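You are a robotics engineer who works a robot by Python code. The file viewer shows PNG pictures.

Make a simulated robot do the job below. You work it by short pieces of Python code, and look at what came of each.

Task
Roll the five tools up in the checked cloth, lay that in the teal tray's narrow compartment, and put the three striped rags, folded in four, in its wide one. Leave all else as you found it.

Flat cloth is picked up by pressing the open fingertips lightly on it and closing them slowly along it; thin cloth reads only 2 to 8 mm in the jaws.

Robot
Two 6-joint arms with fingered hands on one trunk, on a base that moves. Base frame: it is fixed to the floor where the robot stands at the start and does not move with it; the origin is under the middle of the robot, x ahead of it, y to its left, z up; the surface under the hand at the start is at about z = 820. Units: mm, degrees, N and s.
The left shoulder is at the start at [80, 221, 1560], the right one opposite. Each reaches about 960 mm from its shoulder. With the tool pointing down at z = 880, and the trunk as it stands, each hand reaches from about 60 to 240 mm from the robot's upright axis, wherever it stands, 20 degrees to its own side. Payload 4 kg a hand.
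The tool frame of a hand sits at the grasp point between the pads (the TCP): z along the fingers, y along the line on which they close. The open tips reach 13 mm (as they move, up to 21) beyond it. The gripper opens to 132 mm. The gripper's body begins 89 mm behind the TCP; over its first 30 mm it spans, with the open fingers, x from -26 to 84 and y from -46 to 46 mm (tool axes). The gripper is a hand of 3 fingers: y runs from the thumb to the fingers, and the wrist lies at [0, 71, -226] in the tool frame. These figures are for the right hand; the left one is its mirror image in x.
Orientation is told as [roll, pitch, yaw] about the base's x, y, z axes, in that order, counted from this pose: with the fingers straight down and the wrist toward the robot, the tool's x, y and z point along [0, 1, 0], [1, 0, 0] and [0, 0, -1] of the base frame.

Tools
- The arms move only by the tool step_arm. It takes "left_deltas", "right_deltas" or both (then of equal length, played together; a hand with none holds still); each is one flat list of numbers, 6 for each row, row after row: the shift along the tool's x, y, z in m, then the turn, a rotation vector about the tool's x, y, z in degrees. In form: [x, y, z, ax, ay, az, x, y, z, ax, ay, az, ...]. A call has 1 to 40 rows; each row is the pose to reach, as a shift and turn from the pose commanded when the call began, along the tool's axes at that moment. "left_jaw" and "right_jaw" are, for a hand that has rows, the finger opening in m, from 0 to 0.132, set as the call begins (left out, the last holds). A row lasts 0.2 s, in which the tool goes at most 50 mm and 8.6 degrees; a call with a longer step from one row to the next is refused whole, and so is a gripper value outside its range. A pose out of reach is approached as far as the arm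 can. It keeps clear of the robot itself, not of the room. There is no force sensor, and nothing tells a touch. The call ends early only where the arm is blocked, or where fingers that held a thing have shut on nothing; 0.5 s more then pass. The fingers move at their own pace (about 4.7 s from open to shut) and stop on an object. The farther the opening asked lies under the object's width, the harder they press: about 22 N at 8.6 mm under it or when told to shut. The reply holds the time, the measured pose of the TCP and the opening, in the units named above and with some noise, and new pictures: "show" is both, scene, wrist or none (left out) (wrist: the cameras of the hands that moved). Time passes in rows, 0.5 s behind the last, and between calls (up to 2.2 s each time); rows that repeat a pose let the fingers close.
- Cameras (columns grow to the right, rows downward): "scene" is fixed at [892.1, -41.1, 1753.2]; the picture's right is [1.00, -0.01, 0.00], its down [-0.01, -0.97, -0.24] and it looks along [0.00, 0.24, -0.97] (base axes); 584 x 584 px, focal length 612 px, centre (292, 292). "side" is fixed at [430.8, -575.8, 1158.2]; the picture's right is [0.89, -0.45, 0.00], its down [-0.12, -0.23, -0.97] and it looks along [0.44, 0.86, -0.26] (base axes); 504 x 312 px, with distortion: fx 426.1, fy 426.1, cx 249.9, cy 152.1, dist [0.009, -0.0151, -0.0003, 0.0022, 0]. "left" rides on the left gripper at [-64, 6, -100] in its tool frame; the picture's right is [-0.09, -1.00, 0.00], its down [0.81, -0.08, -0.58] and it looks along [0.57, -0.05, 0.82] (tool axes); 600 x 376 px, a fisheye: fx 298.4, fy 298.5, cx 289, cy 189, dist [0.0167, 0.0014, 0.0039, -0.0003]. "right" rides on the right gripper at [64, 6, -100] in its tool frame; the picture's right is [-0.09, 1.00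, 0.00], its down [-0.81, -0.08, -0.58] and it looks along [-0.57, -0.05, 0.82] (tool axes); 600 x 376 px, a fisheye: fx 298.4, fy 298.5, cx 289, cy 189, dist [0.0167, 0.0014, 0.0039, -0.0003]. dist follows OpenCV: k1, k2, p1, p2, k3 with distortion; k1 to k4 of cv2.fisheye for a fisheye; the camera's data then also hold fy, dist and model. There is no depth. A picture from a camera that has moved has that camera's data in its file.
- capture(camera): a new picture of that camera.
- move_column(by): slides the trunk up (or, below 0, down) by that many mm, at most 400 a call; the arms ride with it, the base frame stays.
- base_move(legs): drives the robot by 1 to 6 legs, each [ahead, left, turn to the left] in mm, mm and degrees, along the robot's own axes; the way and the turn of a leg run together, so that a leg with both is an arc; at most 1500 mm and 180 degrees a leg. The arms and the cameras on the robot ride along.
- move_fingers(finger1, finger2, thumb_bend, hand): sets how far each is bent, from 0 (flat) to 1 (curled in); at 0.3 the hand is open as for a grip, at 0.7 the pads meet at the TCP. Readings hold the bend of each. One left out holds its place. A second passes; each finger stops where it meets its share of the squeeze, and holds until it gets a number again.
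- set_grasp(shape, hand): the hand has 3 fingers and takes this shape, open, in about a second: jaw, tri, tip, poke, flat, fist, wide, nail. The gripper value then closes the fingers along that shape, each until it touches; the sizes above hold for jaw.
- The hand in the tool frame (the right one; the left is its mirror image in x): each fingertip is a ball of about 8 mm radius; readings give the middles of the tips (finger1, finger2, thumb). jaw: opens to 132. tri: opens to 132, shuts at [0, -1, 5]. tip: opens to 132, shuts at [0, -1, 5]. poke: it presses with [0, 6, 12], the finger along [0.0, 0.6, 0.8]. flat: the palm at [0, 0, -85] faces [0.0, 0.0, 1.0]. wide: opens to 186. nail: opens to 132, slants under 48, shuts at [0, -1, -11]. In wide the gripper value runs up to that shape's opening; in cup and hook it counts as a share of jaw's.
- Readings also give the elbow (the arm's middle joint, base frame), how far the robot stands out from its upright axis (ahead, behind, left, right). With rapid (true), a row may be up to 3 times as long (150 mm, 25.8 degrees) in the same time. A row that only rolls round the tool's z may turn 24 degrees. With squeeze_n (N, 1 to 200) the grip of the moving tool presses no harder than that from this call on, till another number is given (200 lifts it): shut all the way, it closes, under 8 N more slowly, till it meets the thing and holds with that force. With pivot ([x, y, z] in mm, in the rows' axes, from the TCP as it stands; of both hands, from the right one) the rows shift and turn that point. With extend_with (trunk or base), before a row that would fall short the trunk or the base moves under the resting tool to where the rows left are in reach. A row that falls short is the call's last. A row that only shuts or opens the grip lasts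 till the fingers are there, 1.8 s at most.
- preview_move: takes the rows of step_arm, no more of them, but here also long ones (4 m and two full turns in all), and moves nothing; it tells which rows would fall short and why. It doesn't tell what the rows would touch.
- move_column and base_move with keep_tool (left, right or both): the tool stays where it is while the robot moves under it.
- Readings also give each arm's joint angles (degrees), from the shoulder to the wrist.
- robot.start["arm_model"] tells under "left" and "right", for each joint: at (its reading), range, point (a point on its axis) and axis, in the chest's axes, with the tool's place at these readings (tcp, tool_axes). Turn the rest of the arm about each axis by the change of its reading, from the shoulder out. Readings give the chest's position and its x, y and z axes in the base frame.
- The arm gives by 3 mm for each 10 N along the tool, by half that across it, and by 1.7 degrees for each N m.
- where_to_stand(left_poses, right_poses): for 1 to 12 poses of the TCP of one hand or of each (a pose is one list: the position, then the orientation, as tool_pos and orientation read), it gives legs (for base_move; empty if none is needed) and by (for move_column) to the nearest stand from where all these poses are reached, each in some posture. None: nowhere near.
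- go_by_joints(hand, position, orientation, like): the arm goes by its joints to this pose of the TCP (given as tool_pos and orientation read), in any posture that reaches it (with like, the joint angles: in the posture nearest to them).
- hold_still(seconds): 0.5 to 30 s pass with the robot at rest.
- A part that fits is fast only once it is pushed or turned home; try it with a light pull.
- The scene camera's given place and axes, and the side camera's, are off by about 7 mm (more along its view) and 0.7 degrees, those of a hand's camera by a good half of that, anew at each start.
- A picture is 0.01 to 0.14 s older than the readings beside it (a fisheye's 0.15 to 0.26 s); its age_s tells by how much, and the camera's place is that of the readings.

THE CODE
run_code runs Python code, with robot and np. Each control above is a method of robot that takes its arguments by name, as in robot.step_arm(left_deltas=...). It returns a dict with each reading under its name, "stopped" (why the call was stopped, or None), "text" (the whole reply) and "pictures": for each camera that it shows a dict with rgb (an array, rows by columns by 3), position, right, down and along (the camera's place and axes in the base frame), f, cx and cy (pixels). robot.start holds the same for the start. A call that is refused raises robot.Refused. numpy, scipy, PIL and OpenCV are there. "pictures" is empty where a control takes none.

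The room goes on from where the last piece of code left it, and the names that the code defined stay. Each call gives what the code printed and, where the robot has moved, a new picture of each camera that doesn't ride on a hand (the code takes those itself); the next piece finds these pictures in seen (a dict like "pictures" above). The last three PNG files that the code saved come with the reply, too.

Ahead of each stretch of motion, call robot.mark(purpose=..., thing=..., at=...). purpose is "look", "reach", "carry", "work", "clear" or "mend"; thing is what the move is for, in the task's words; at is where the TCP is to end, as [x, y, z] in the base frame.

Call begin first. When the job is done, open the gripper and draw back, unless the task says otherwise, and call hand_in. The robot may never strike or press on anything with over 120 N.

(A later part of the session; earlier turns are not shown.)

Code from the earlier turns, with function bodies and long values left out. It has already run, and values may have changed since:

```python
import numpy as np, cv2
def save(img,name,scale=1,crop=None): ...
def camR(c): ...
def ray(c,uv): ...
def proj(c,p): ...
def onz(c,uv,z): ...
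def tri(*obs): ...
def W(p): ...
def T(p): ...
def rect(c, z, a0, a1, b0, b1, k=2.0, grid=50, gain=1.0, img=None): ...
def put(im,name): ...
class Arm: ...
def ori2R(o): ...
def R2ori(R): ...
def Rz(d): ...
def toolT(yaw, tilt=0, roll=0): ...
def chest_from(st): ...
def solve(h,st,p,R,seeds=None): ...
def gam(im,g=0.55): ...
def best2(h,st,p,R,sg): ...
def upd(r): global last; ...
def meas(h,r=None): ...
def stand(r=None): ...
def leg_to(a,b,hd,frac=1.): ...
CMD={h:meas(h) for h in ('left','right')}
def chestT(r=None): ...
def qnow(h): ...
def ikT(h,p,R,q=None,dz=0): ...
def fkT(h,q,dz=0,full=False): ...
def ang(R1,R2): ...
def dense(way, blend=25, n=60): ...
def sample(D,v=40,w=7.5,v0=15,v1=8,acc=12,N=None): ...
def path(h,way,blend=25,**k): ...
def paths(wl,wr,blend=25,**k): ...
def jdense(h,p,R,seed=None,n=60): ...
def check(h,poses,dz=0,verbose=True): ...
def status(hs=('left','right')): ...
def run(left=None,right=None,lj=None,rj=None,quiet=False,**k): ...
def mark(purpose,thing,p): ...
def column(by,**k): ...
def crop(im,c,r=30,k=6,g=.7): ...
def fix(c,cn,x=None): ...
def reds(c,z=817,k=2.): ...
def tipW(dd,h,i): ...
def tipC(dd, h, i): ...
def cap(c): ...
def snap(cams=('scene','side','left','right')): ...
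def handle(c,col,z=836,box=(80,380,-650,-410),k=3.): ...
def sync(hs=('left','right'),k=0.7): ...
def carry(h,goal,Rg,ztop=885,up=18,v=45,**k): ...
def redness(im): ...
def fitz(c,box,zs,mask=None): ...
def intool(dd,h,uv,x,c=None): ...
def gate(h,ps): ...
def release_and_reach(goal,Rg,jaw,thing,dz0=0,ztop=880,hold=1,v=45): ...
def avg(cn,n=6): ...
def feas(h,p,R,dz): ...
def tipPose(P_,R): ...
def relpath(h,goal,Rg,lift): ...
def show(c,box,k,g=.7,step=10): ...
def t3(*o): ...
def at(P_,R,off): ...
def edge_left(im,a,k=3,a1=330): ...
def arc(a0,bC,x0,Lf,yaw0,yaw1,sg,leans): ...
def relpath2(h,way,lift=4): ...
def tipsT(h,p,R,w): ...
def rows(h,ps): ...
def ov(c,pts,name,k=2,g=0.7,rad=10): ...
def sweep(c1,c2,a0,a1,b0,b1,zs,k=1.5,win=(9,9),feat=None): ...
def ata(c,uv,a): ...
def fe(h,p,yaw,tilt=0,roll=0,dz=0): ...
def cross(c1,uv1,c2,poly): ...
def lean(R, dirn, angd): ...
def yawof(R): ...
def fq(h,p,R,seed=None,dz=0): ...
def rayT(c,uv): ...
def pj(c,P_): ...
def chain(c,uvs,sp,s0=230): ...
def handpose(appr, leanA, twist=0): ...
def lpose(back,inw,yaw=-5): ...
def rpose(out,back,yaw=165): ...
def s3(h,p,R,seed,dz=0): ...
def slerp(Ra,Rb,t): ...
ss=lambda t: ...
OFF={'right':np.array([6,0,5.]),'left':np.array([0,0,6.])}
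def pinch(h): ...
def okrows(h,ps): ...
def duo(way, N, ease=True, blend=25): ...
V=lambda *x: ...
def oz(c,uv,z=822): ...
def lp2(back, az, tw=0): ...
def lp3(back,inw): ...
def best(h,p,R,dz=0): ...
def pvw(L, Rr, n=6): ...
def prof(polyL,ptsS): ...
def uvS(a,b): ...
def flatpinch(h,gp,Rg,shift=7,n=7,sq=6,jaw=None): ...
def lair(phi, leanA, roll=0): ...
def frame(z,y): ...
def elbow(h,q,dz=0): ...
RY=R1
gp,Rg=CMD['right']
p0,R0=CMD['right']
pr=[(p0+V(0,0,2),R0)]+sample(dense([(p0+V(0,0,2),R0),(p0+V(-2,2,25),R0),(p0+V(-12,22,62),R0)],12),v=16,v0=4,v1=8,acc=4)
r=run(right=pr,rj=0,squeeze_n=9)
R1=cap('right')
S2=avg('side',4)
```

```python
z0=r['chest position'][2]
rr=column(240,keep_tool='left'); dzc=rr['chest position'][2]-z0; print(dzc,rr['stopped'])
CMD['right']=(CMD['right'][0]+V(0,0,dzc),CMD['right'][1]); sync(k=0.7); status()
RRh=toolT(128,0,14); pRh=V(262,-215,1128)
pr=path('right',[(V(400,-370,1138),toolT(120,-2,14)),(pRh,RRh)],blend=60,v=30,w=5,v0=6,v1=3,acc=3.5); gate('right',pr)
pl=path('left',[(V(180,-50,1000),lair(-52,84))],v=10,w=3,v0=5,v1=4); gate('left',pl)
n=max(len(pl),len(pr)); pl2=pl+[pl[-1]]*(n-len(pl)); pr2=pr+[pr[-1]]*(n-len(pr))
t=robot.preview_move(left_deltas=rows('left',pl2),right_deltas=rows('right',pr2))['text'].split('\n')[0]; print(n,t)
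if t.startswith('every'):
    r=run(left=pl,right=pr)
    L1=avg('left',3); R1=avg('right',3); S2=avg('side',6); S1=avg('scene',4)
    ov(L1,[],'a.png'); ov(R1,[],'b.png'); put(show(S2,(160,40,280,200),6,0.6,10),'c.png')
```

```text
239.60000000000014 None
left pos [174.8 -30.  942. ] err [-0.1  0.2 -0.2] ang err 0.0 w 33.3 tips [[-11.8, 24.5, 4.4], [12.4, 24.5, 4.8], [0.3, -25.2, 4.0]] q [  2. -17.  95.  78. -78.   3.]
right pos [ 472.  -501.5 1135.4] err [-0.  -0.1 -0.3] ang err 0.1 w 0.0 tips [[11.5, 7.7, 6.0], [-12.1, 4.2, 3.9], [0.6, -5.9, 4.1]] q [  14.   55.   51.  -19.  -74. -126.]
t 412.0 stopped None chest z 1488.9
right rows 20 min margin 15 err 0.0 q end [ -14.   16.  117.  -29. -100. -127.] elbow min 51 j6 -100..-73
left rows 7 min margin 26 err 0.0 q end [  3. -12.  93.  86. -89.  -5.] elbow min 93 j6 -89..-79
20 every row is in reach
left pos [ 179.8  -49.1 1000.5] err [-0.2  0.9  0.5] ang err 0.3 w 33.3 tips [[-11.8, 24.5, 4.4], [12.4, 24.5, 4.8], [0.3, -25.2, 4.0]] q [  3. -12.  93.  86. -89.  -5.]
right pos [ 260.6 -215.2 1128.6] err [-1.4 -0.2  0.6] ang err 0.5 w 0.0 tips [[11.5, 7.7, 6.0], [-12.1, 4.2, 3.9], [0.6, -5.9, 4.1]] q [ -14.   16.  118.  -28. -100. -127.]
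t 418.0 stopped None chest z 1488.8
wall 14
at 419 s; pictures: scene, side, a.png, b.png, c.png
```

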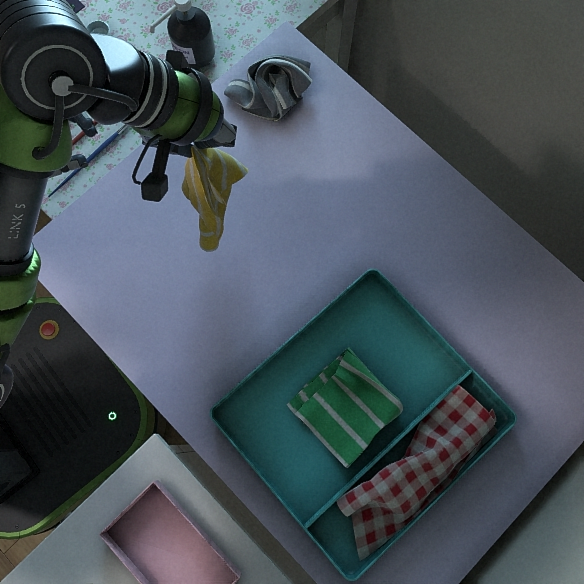

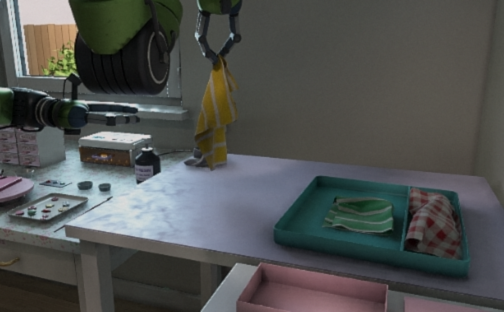

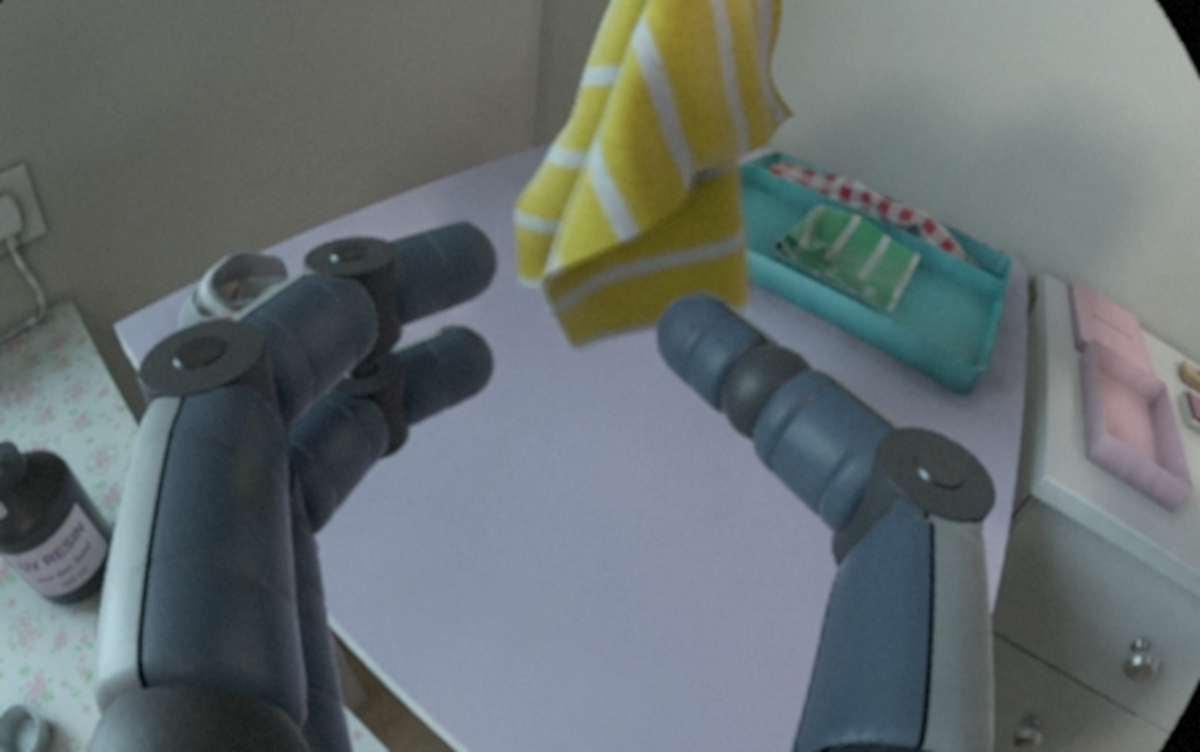

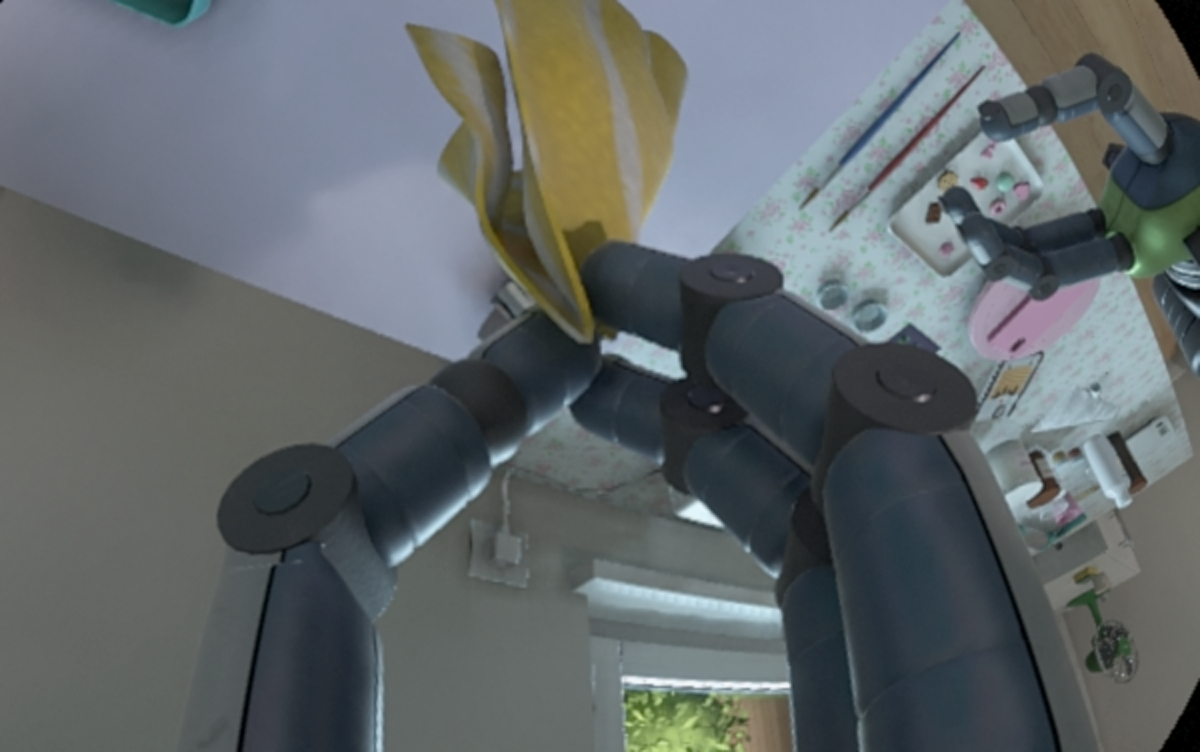

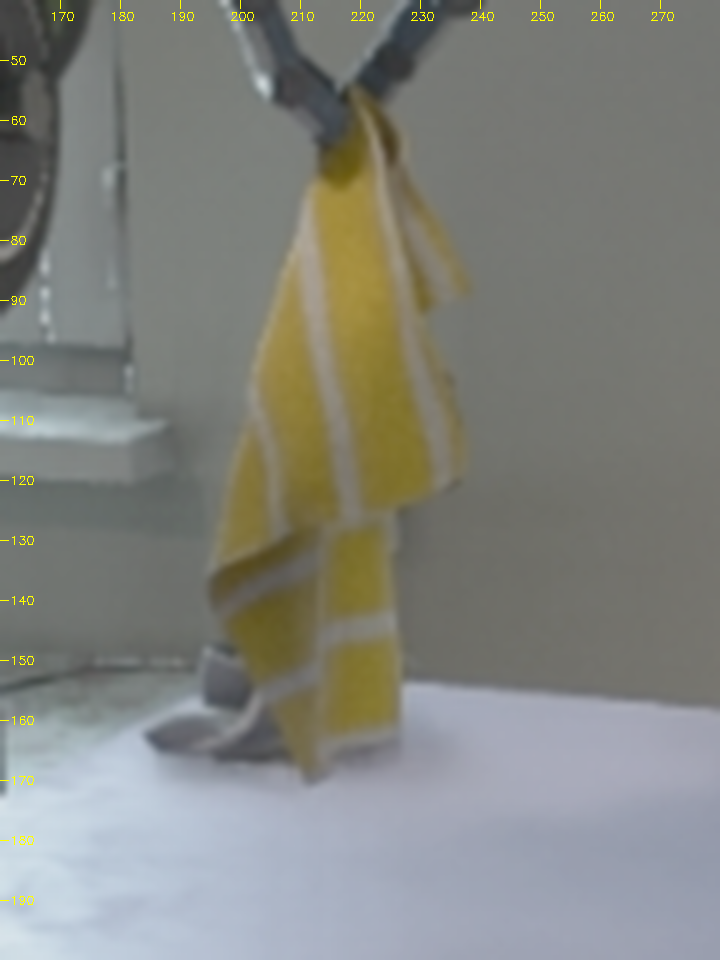

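```python
L1=avg('left',5); LA=L1; S2=avg('side',10); S1=avg('scene',6)
put(show(LA,(250,0,410,185),6,0.8,10),'a.png'); put(show(S1,(170,135,260,260),8,0.7,10),'b.png'); put(show(S2,(188,105,245,178),13,0.6,5),'c.png')
print('X',t3((LA,(396,57)),(S2,(237.5,119))),'Y',t3((R1,(203,12)),(S2,(238.5,89))))
print('Z',t3((LA,(289,174)),(S2,(212,171))),t3((LA,(372,153)),(S2,(212,171))),t3((LA,(372,153)),(S2,(226,165))))
print('fold',t3((LA,(272,140)),(S2,(195,137))),t3((LA,(289,174)),(S2,(195,141))))
```

```text
X (array([ 219.4, -277.6, 1002.4]), [2.6, 2.6]) Y (array([ 246.2, -270. , 1063.7]), [0.5, 0.5])
Z (array([ 276.4, -190.2,  865.3]), [2.2, 2.2]) (array([ 200.8, -230.7,  900. ]), [7.7, 7.7]) (array([ 211.2, -251.5,  900.7]), [5.3, 5.3])
fold (array([ 270. , -148.4,  938.8]), [9.0, 9.0]) (array([ 250.4, -149.8,  925. ]), [19.9, 19.9])
at 419 s; pictures: a.png, b.png, c.png
```

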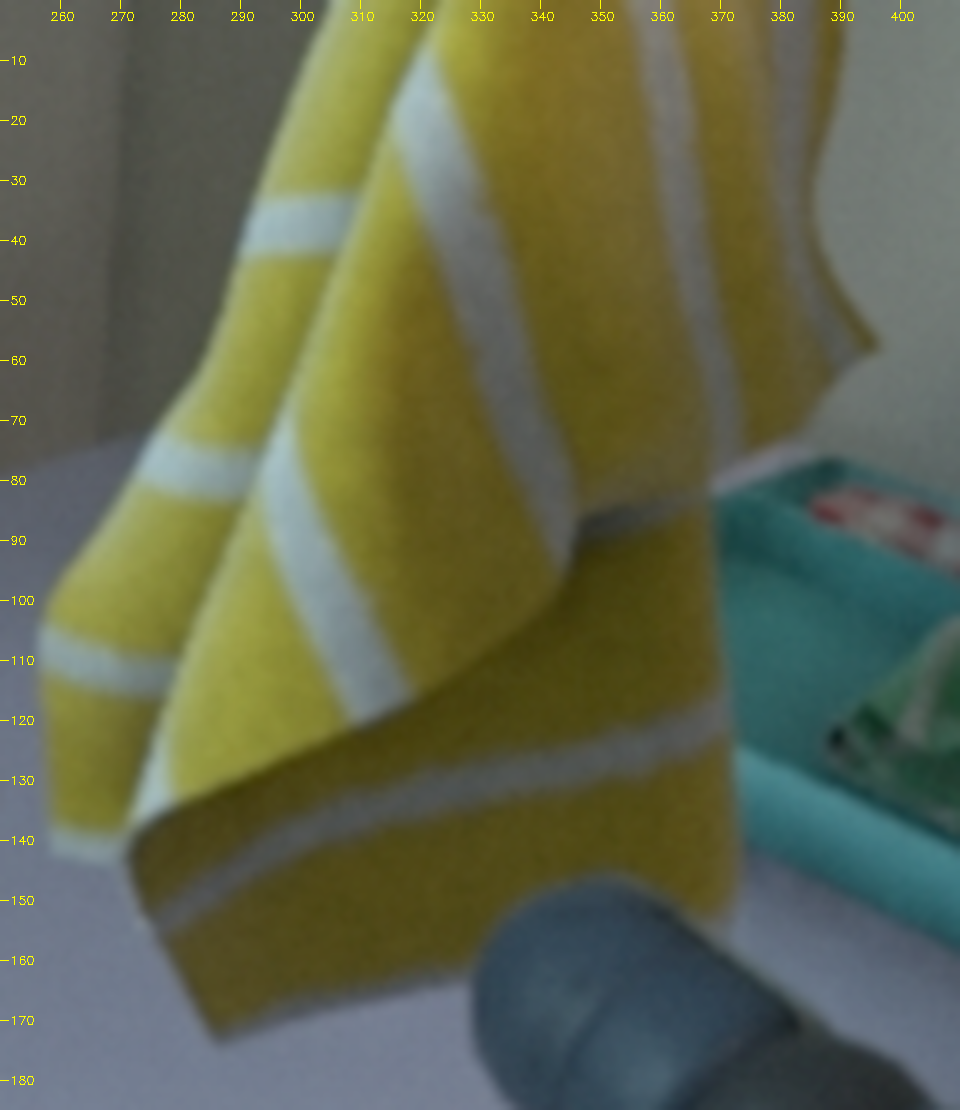

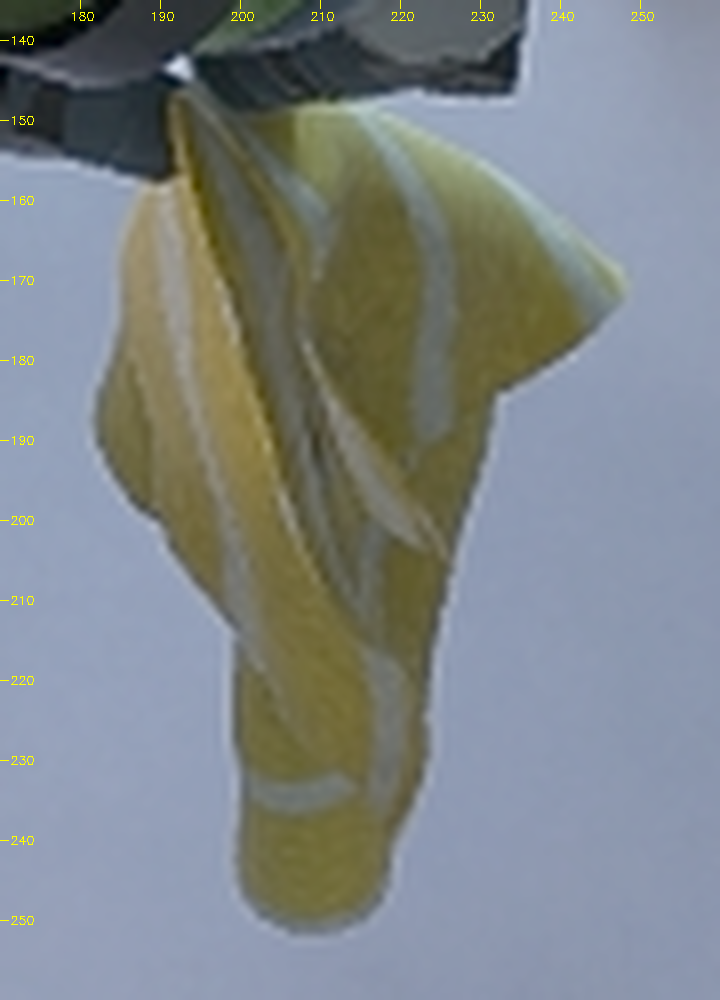

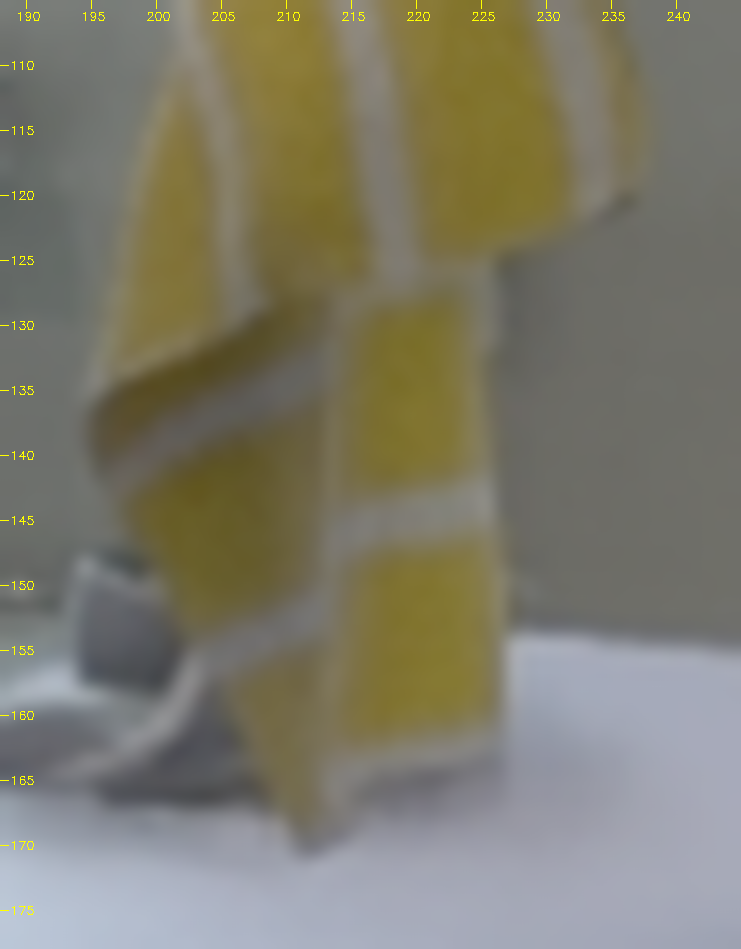

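```python
for p in ((260,-215,1110),(260,-215,1070)):
  for yaw in (60,40,20):
    print(p,yaw,[(d,le,s3('right',p,lean(toolT(yaw),d,le),[-5,10,110,-30,-100,-yaw])) for d,le in ((180,40),(180,55),(180,70),(205,55))])
print([ (phi,s3('left',(215,-190,985),lair(phi,78),[-20,0,90,60,-60,20])) for phi in (10,-10,-30,-50)])
```

```text
(260, -215, 1110) 60 [(180, 40, '118/-42/-115/-55'), (180, 55, '123/-42/-100/-42'), (180, 70, '122/-47/-83/-26'), (205, 55, '125/-13/-99/-52')]
(260, -215, 1110) 40 [(180, 40, '118/-31/-115/-37!'), (180, 55, '123/-31/-108/-27'), (180, 70, '124/-34/-89/-16'), (205, 55, '124/-2/-109/-36')]
(260, -215, 1110) 20 [(180, 40, '119/-17/-115/-17!'), (180, 55, '124/-17/-112/-11'), (180, 70, '126/-19/-91/-5'), (205, 55, '122/11/-115/-19!')]
(260, -215, 1070) 60 [(180, 40, '115/-40/-110/-50'), (180, 55, '118/-42/-95/-37'), (180, 70, '117/-48/-79/-21'), (205, 55, '121/-13/-92/-50')]
(260, -215, 1070) 40 [(180, 40, '114/-29/-115/-33!'), (180, 55, '119/-30/-102/-24'), (180, 70, '119/-34/-83/-12'), (205, 55, '120/-2/-102/-36')]
(260, -215, 1070) 20 [(180, 40, '114/-15/-115/-14!'), (180, 55, '120/-16/-106/-9'), (180, 70, '121/-19/-84/-2'), (205, 55, '118/11/-108/-21')]
[(10, '80/-85/-31/172!'), (-10, '89/148/2/-50'), (-30, '90/84/-32/9'), (-50, '84/83/-64/4')]
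at 419 s; pictures: none, as the robot has not moved
```

```python
OFF['right']=V(6,0,5)
R2=lean(toolT(26),180,63); R1_=lean(toolT(80),190,42)
way=[at(V(270,-217,1108),R1_,OFF['right']),at(V(275,-218,1102),R2,OFF['right'])]
pr=path('right',way,blend=8,v=20,w=7,v0=8,v1=5,acc=5); print(len(pr),okrows('right',pr)); gate('right',pr)
t=robot.preview_move(right_deltas=rows('right',pr))['text'].split('\n')[0]; print(t)
if t.startswith('every'):
    mark('work','yellow striped rag',pr[-1][0])
    r=run(right=pr)
    L1=avg('left',3); R1=avg('right',3); S2=avg('side',6); S1=avg('scene',4)
    ov(L1,[],'a.png'); ov(R1,[],'b.png'); put(show(S2,(160,40,280,200),6,0.6,10),'c.png')
```

```text
19 (np.float64(2.0), np.float64(6.7))
right rows 19 min margin 13 err 0.0 q end [-16.  -1. 123. -21. -99. -13.] elbow min 117 j6 -102..-99
every row is in reach
right pos [ 270.7 -223.6 1107.5] err [-1.  -0.2  0.9] ang err 0.3 w 0.0 tips [[12.8, 6.5, 5.8], [-12.1, 4.2, 3.9], [0.6, -5.9, 4.1]] q [ -16.   -1.  124.  -21. -100.  -14.]
t 422.8 stopped None chest z 1488.8
wall 9
at 423 s; pictures: scene, side, a.png, b.png, c.png
```

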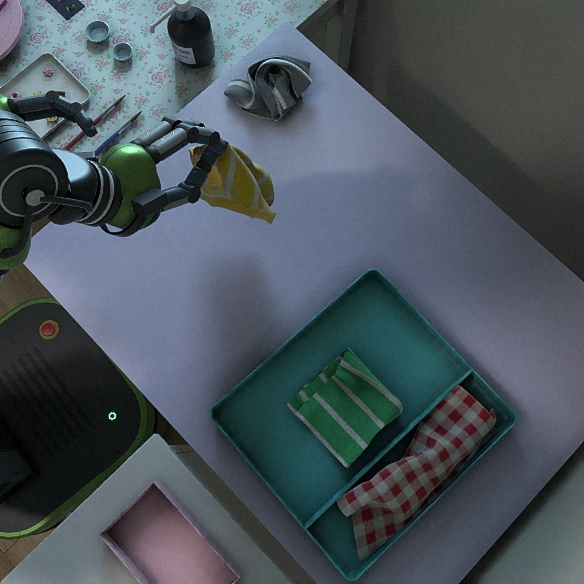

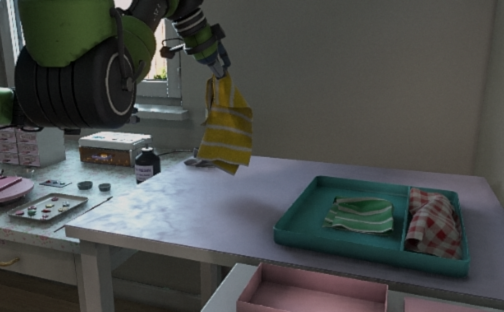

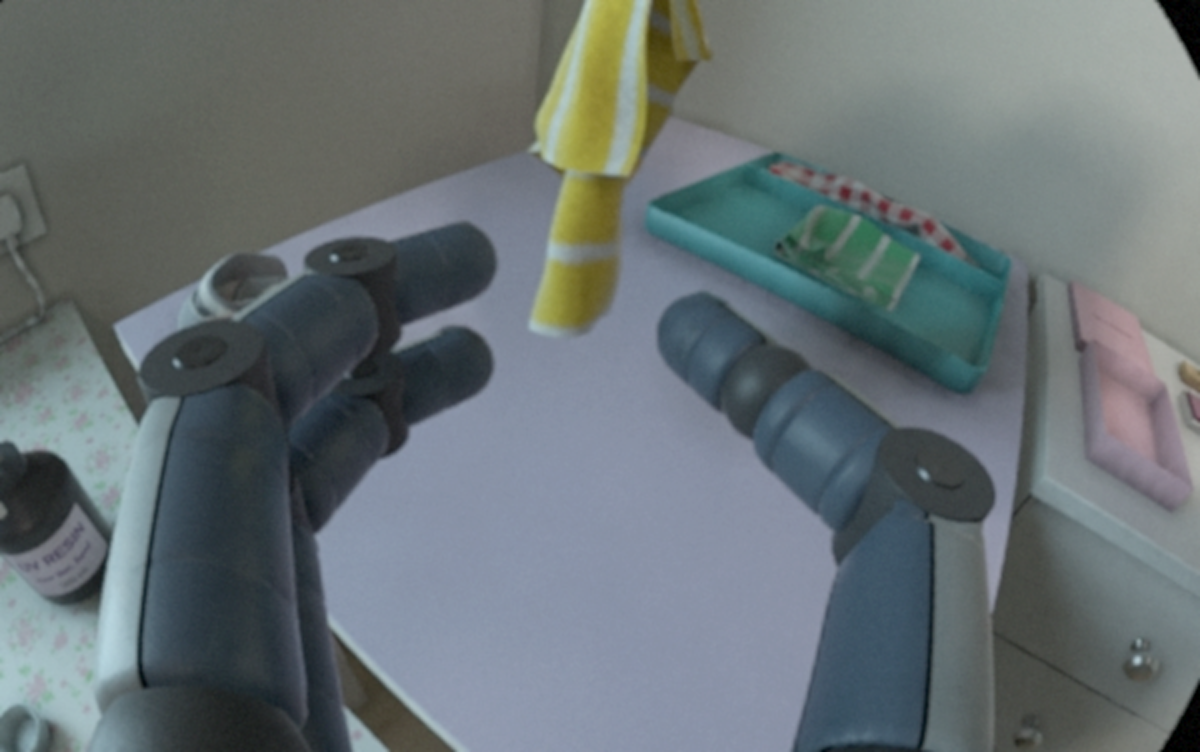

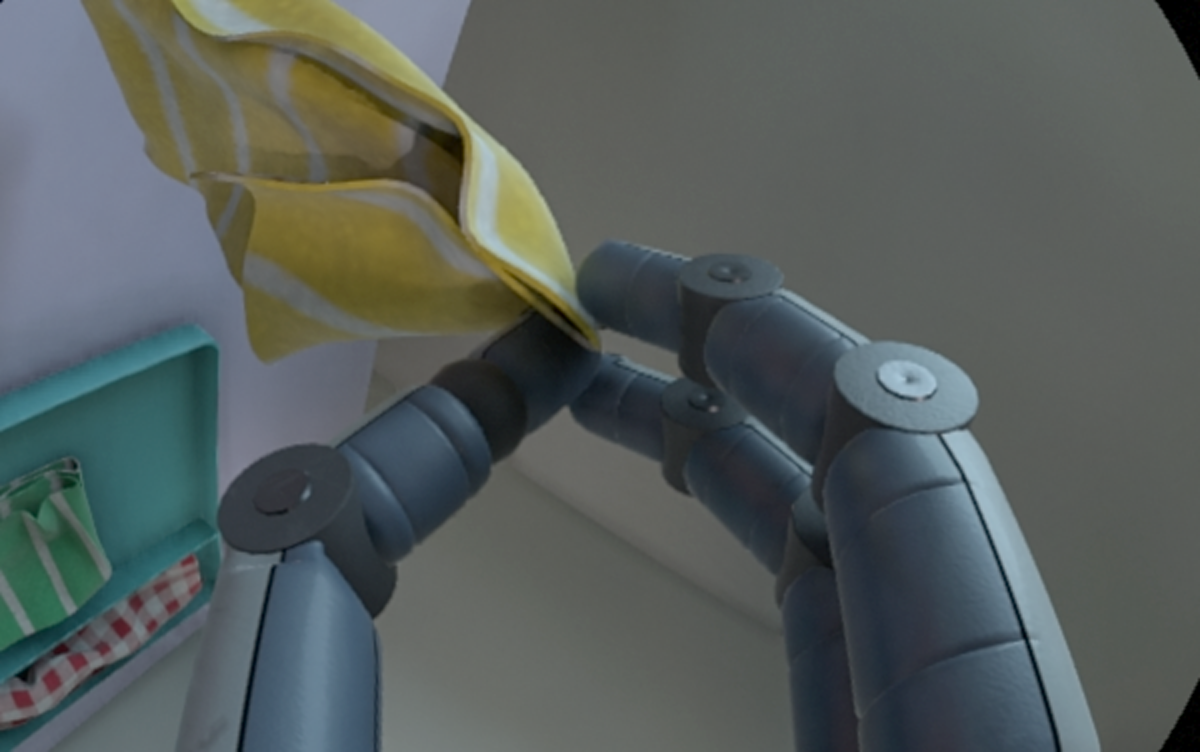

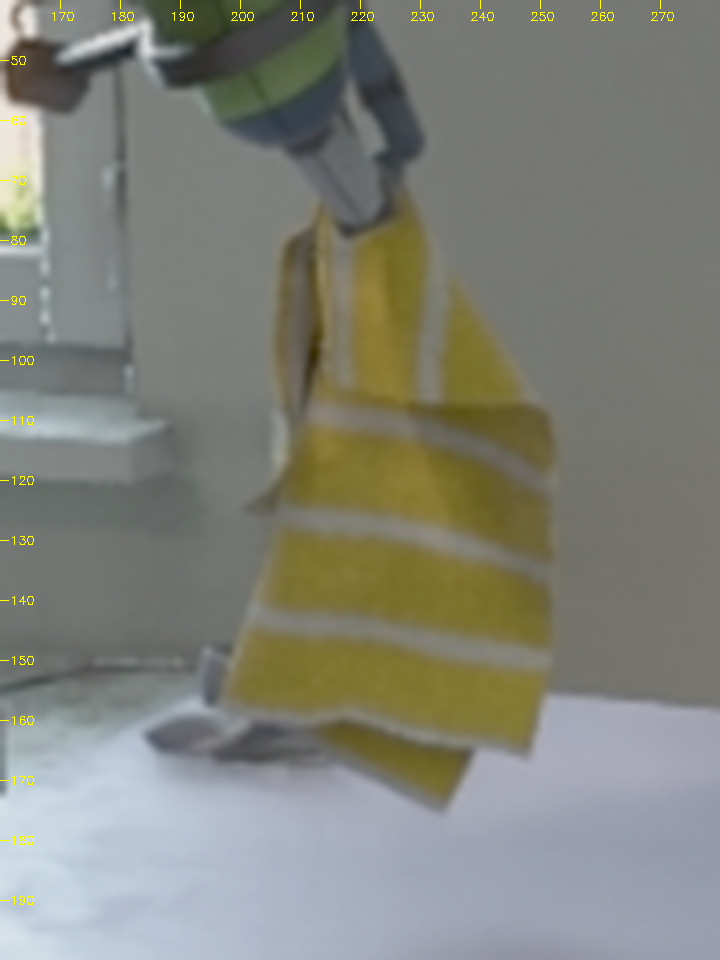

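```python
L1=avg('left',6); LA=L1; S2=avg('side',10); S1=avg('scene',6); R1=avg('right',3)
put(show(LA,(250,0,370,120),8,0.9,10),'a.png'); put(show(S1,(180,130,290,235),9,0.7,10),'b.png'); put(show(S2,(192,72,232,135),15,0.6,5),'c.png')
print(t3((LA,(313,88)),(S2,(201,125))),t3((LA,(270,72)),(S2,(201,125))))
print('Y',t3((LA,(355,29)),(R1,(96,88))))
```

```text
(array([ 252.3, -177.5,  978.1]), [2.0, 2.0]) (array([ 287.2, -162.9,  978.2]), [5.4, 5.4])
Y (array([ 243.1, -218.3, 1026.9]), [0.6, 0.6])
at 423 s; pictures: a.png, b.png, c.png
```

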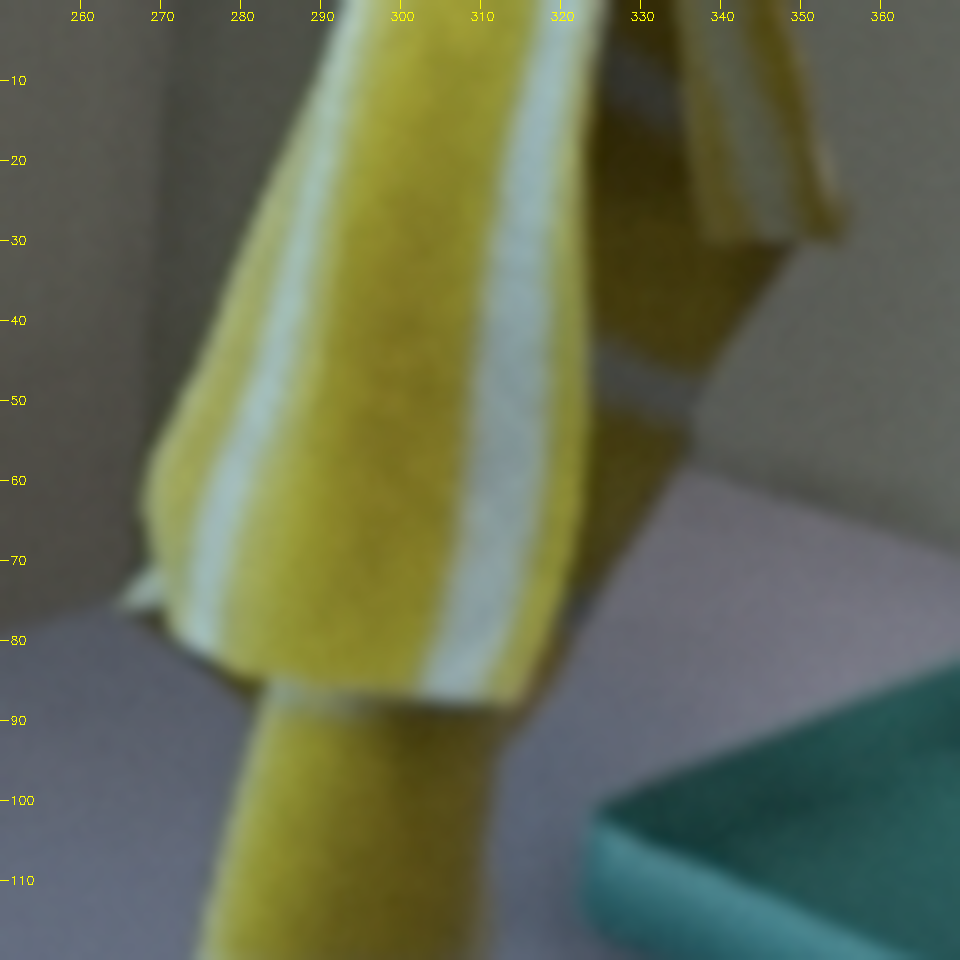

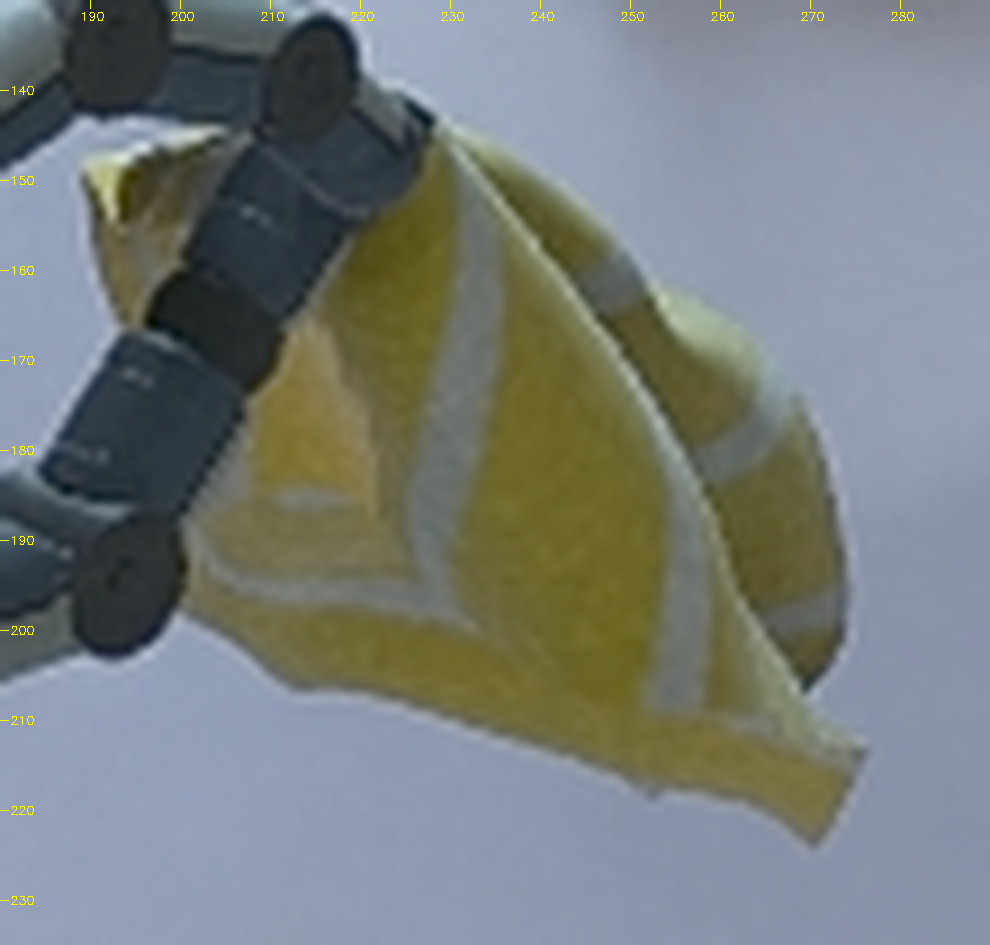

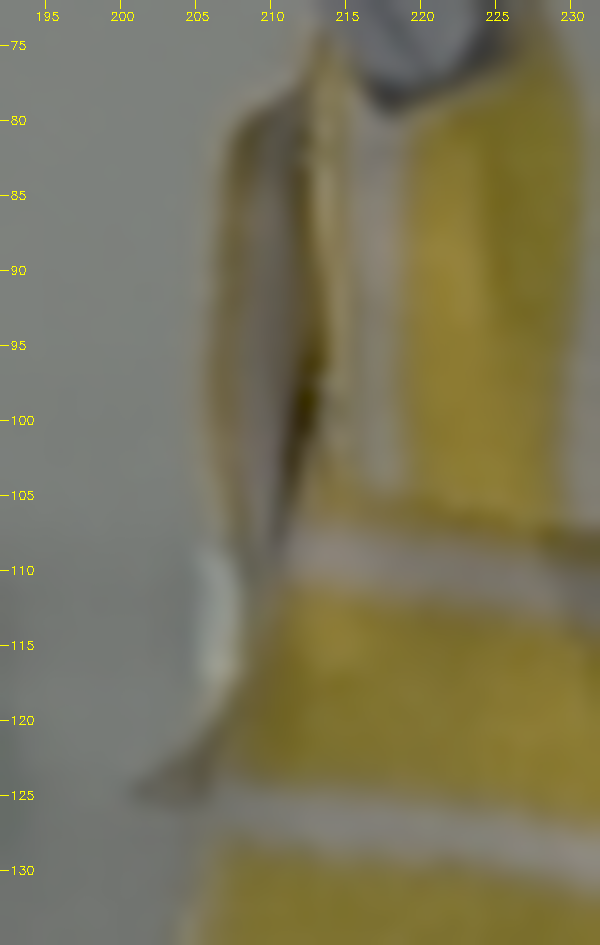

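```python
Xc=t3((LA,(314,88)),(S2,(200.7,125)))[0]; print(Xc)
hem=[(314,88),(319,78),(322,66),(323.5,50),(323,25),(326,0)]
for uv in [(204.5,122),(207,118),(208,110),(206,100),(206,88)]: print('hem',uv,cross(S2,uv,LA,hem))
fl=[(300,88),(297,100),(293,120),(290,140),(285,165)]
for uv in [(206.5,126),(204,134),(201,144),(197.5,157)]: print('fold',uv,cross(S2,uv,LA,fl))
o,d=rayT(LA,(275,81))
for s in range(225,290,10):
    p=o+d*s; print(p.round(0),round(np.linalg.norm(p-Xc)),np.round(pj(R1,p)),np.round(pj(S1,p)))
print(pj(R1,Xc),pj(S1,Xc))
```

```text
[ 251.2 -177.3  978.4]
hem (204.5, 122) (array([ 252.6, -186.9,  987.3]), 0.1)
hem (207, 118) (array([ 255. , -192.1,  996.3]), 0.0)
hem (208, 110) (array([ 257.8, -193.7, 1013.8]), 0.0)
hem (206, 100) (array([ 257.6, -189.5, 1035.8]), 0.1)
hem (206, 88) (array([ 258.4, -189.4, 1055.8]), 6.1)
fold (206.5, 126) (array([ 269.1, -182.7,  972.3]), 2.9)
fold (204, 134) (array([ 267.4, -177.8,  956.5]), 0.0)
fold (201, 144) (array([ 264.8, -170.7,  933. ]), 0.1)
fold (197.5, 157) (array([ 261.9, -162.3,  902.4]), 0.1)
[ 260. -136.  990.] 43 [ 125. -107.] [173. 150.]
[ 266. -144.  986.] 38 [126. -89.] [181. 152.]
[ 272. -151.  983.] 34 [128. -73.] [188. 154.]
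[ 278. -158.  979.] 33 [130. -57.] [195. 156.]
[ 284. -165.  976.] 35 [131. -43.] [203. 158.]
[ 290. -172.  972.] 39 [133. -30.] [210. 160.]
[ 296. -180.  969.] 45 [135. -17.] [217. 161.]
[ 74.8 -26. ] [190.4 178.4]
at 423 s; pictures: none, as the robot has not moved
```

```python
Pg=V(266.5,-187.5,990)
for phi in (-18,-26,-34):
    Rg=frame(V(np.cos(np.radians(phi)),np.sin(np.radians(phi)),-0.2),V(0.25,0.87,0.42))
    gp=Pg-5*Rg[:,2]+2*Rg[:,1]
    print(phi,s3('left',gp,Rg,None),s3('left',gp-45*Rg[:,2],Rg,None))
phi=-24
Rg=frame(V(np.cos(np.radians(phi)),np.sin(np.radians(phi)),-0.2),V(0.25,0.87,0.42)); gp=Pg-5*Rg[:,2]+2*Rg[:,1]; pre=gp-42*Rg[:,2]
pl=path('left',[(pre,Rg)],v=20,w=6.5,v0=8,v1=5); gate('left',pl)
t=robot.preview_move(left_deltas=rows('left',pl+[(gp,Rg)]))['text'].split('\n')[0]; print(t)
if t.startswith('every'):
    mark('reach','yellow striped rag',gp)
    r=run(left=pl,lj=28)
    L1=avg('left',4); LB=L1
    ov(L1,[Xc,Pg]+tipsT('left',gp,Rg,28),'a.png')
```

```text
-18 90/35/-28/39 98/29/-27/47
-26 90/52/-36/21 99/49/-36/24
-34 89/60/-47/10 97/59/-48/11
left rows 8 min margin 30 err 0.0 q end [-34.  -9.  98.  45. -34.  29.] elbow min 94 j6 -85..-34
every row is in reach
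left pos [ 225.  -166.7 1000.8] err [-0.3  0.4  0.8] ang err 0.4 w 27.3 tips [[-12.1, 22.1, 6.3], [11.6, 22.0, 6.0], [0.4, -23.3, 3.4]] q [-34.  -9.  99.  45. -34.  29.]
t 425.5 stopped None chest z 1488.8
wall 5
at 425 s; pictures: scene, side, a.png
```

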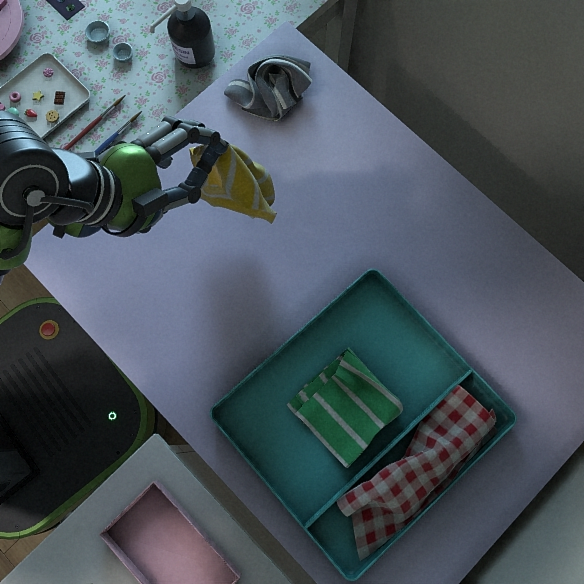

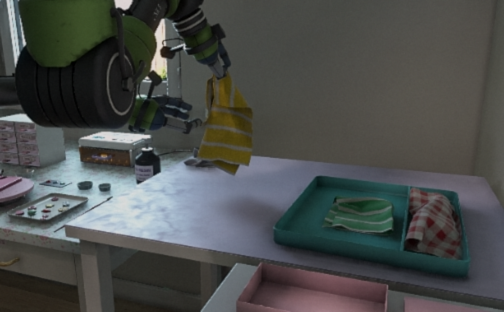

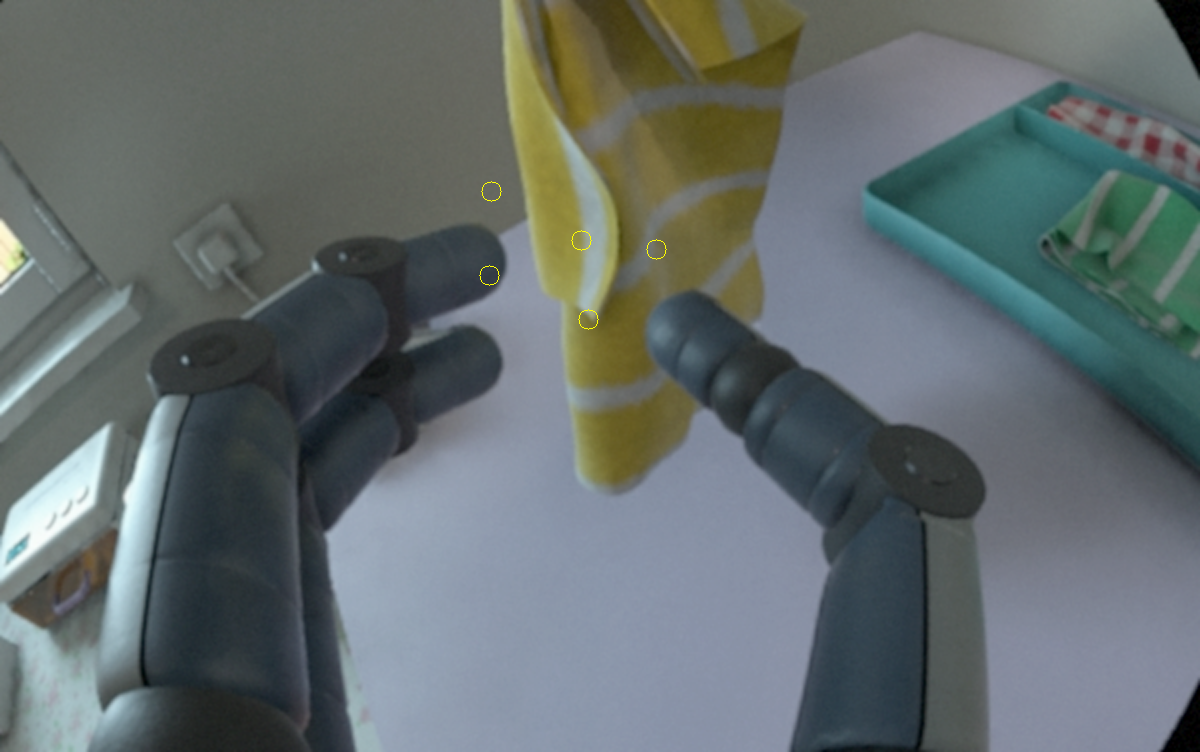

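```python
gp2=gp-3*Rg[:,1]+0*Rg[:,2]
pl=path('left',[(gp2-20*Rg[:,2],Rg),(gp2,Rg)],blend=10,v=13,v0=8,v1=4,acc=5); gate('left',pl)
r=run(left=pl)
L1=avg('left',2); ov(L1,[],'a.png'); S2=avg('side',4); put(show(S2,(180,72,250,160),11,0.6,5),'b.png')
```

```text
left rows 5 min margin 50 err 0.0 q end [-32.  -2.  90.  48. -34.  25.] elbow min 90 j6 -34..-34
left pos [ 261.3 -186.2  991.4] err [-0.3  0.1  0.8] ang err 0.4 w 27.3 tips [[-12.1, 22.1, 6.3], [11.6, 22.0, 6.0], [0.4, -23.3, 3.4]] q [-33.  -3.  91.  48. -34.  26.]
t 426.8 stopped None chest z 1488.8
wall 3
at 427 s; pictures: scene, side, a.png, b.png
```

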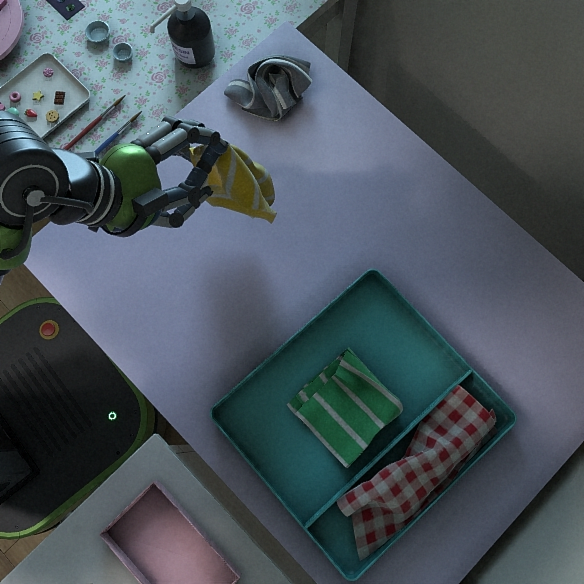

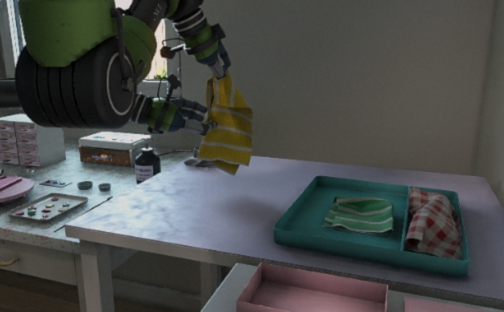

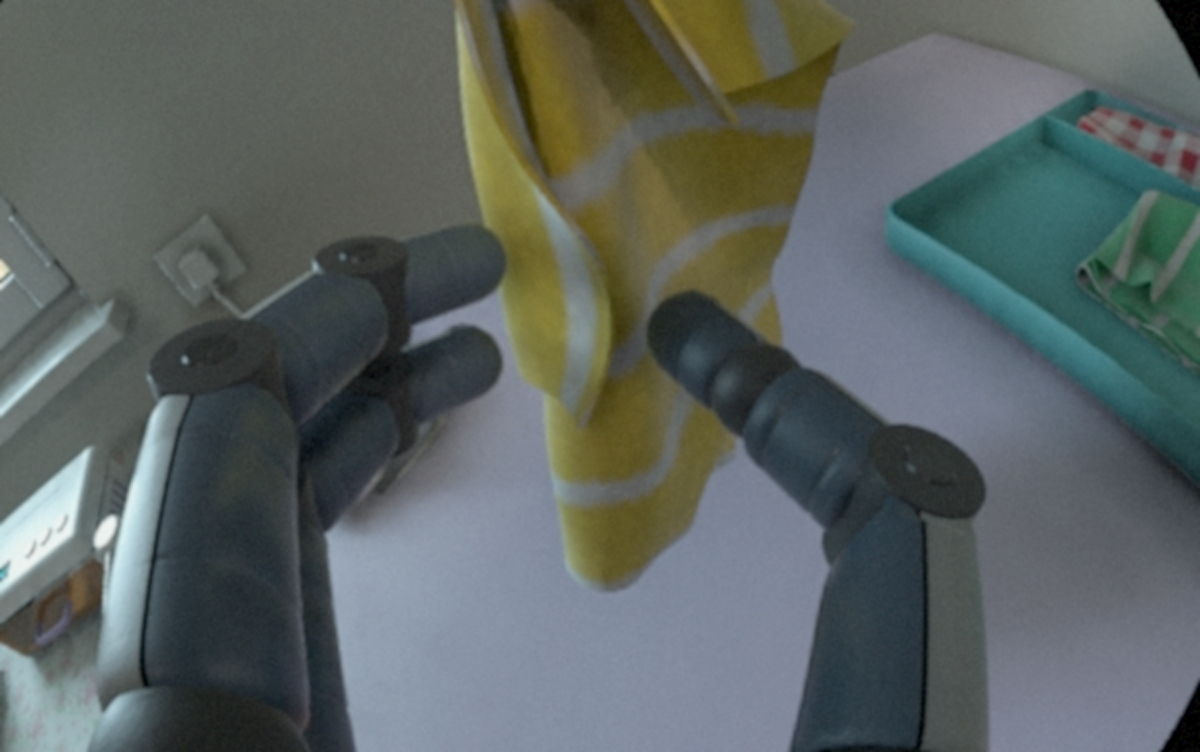

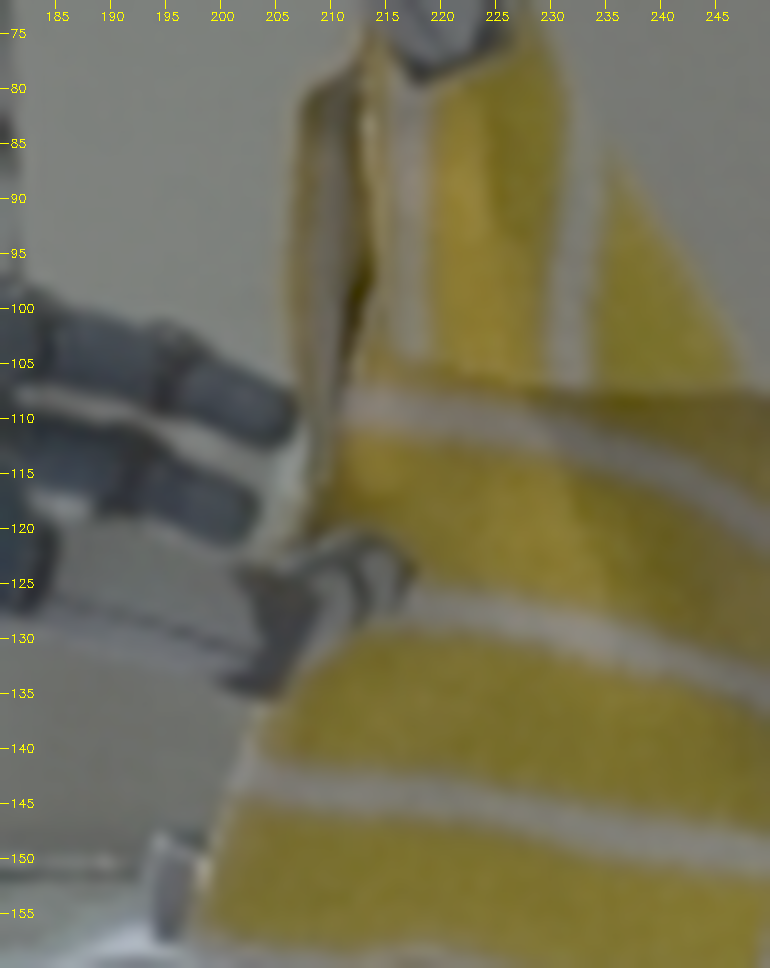

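```python
Xn,e=t3((L1,(291.5,214)),(LB,(295,161)),(LA,(314,88))); print(Xn,e)
p_,R_=CMD['left']; print('corner in tool',R_.T@(Xn-p_))
hemB=[(295,161),(304,145),(308,125),(308,105),(302,88),(290,70),(275,50)]
for uv in [(301,190),(305,160),(303,135)]:
    q_=cross(L1,uv,LB,hemB); print((R_.T@(q_[0]-p_)).round(1),q_[1])
```

```text
[ 251.7 -178.   976.4] [0.4, 0.6, 0.5]
corner in tool [16.4 -3.2 -9.3]
[14.2 -7.5  4.9] 0.0
[ 33.2 -14.7  65.1] 0.0
[-15.4  -4.7  -3. ] 0.0
at 427 s; pictures: none, as the robot has not moved
```

```python
p_,R_=CMD['left']
pl=[(p_+R_@V(0,-1.0*min(i,3),1.5*min(i,3)),R_) for i in range(1,6)]
r=run(left=pl,lj=0,squeeze_n=9)
L1=avg('left',2); ov(L1,[],'a.png')
```

```text
left pos [ 264.4 -190.5  989.3] err [ 0.1 -0.   0.8] ang err 0.4 w 0.0 tips [[-11.7, 5.1, 6.8], [11.6, 3.5, 7.4], [-0.5, -6.4, 6.3]] q [-33.  -2.  90.  48. -33.  25.]
t 428.4 stopped None chest z 1488.8
wall 5
at 430 s; pictures: scene, side, a.png
```

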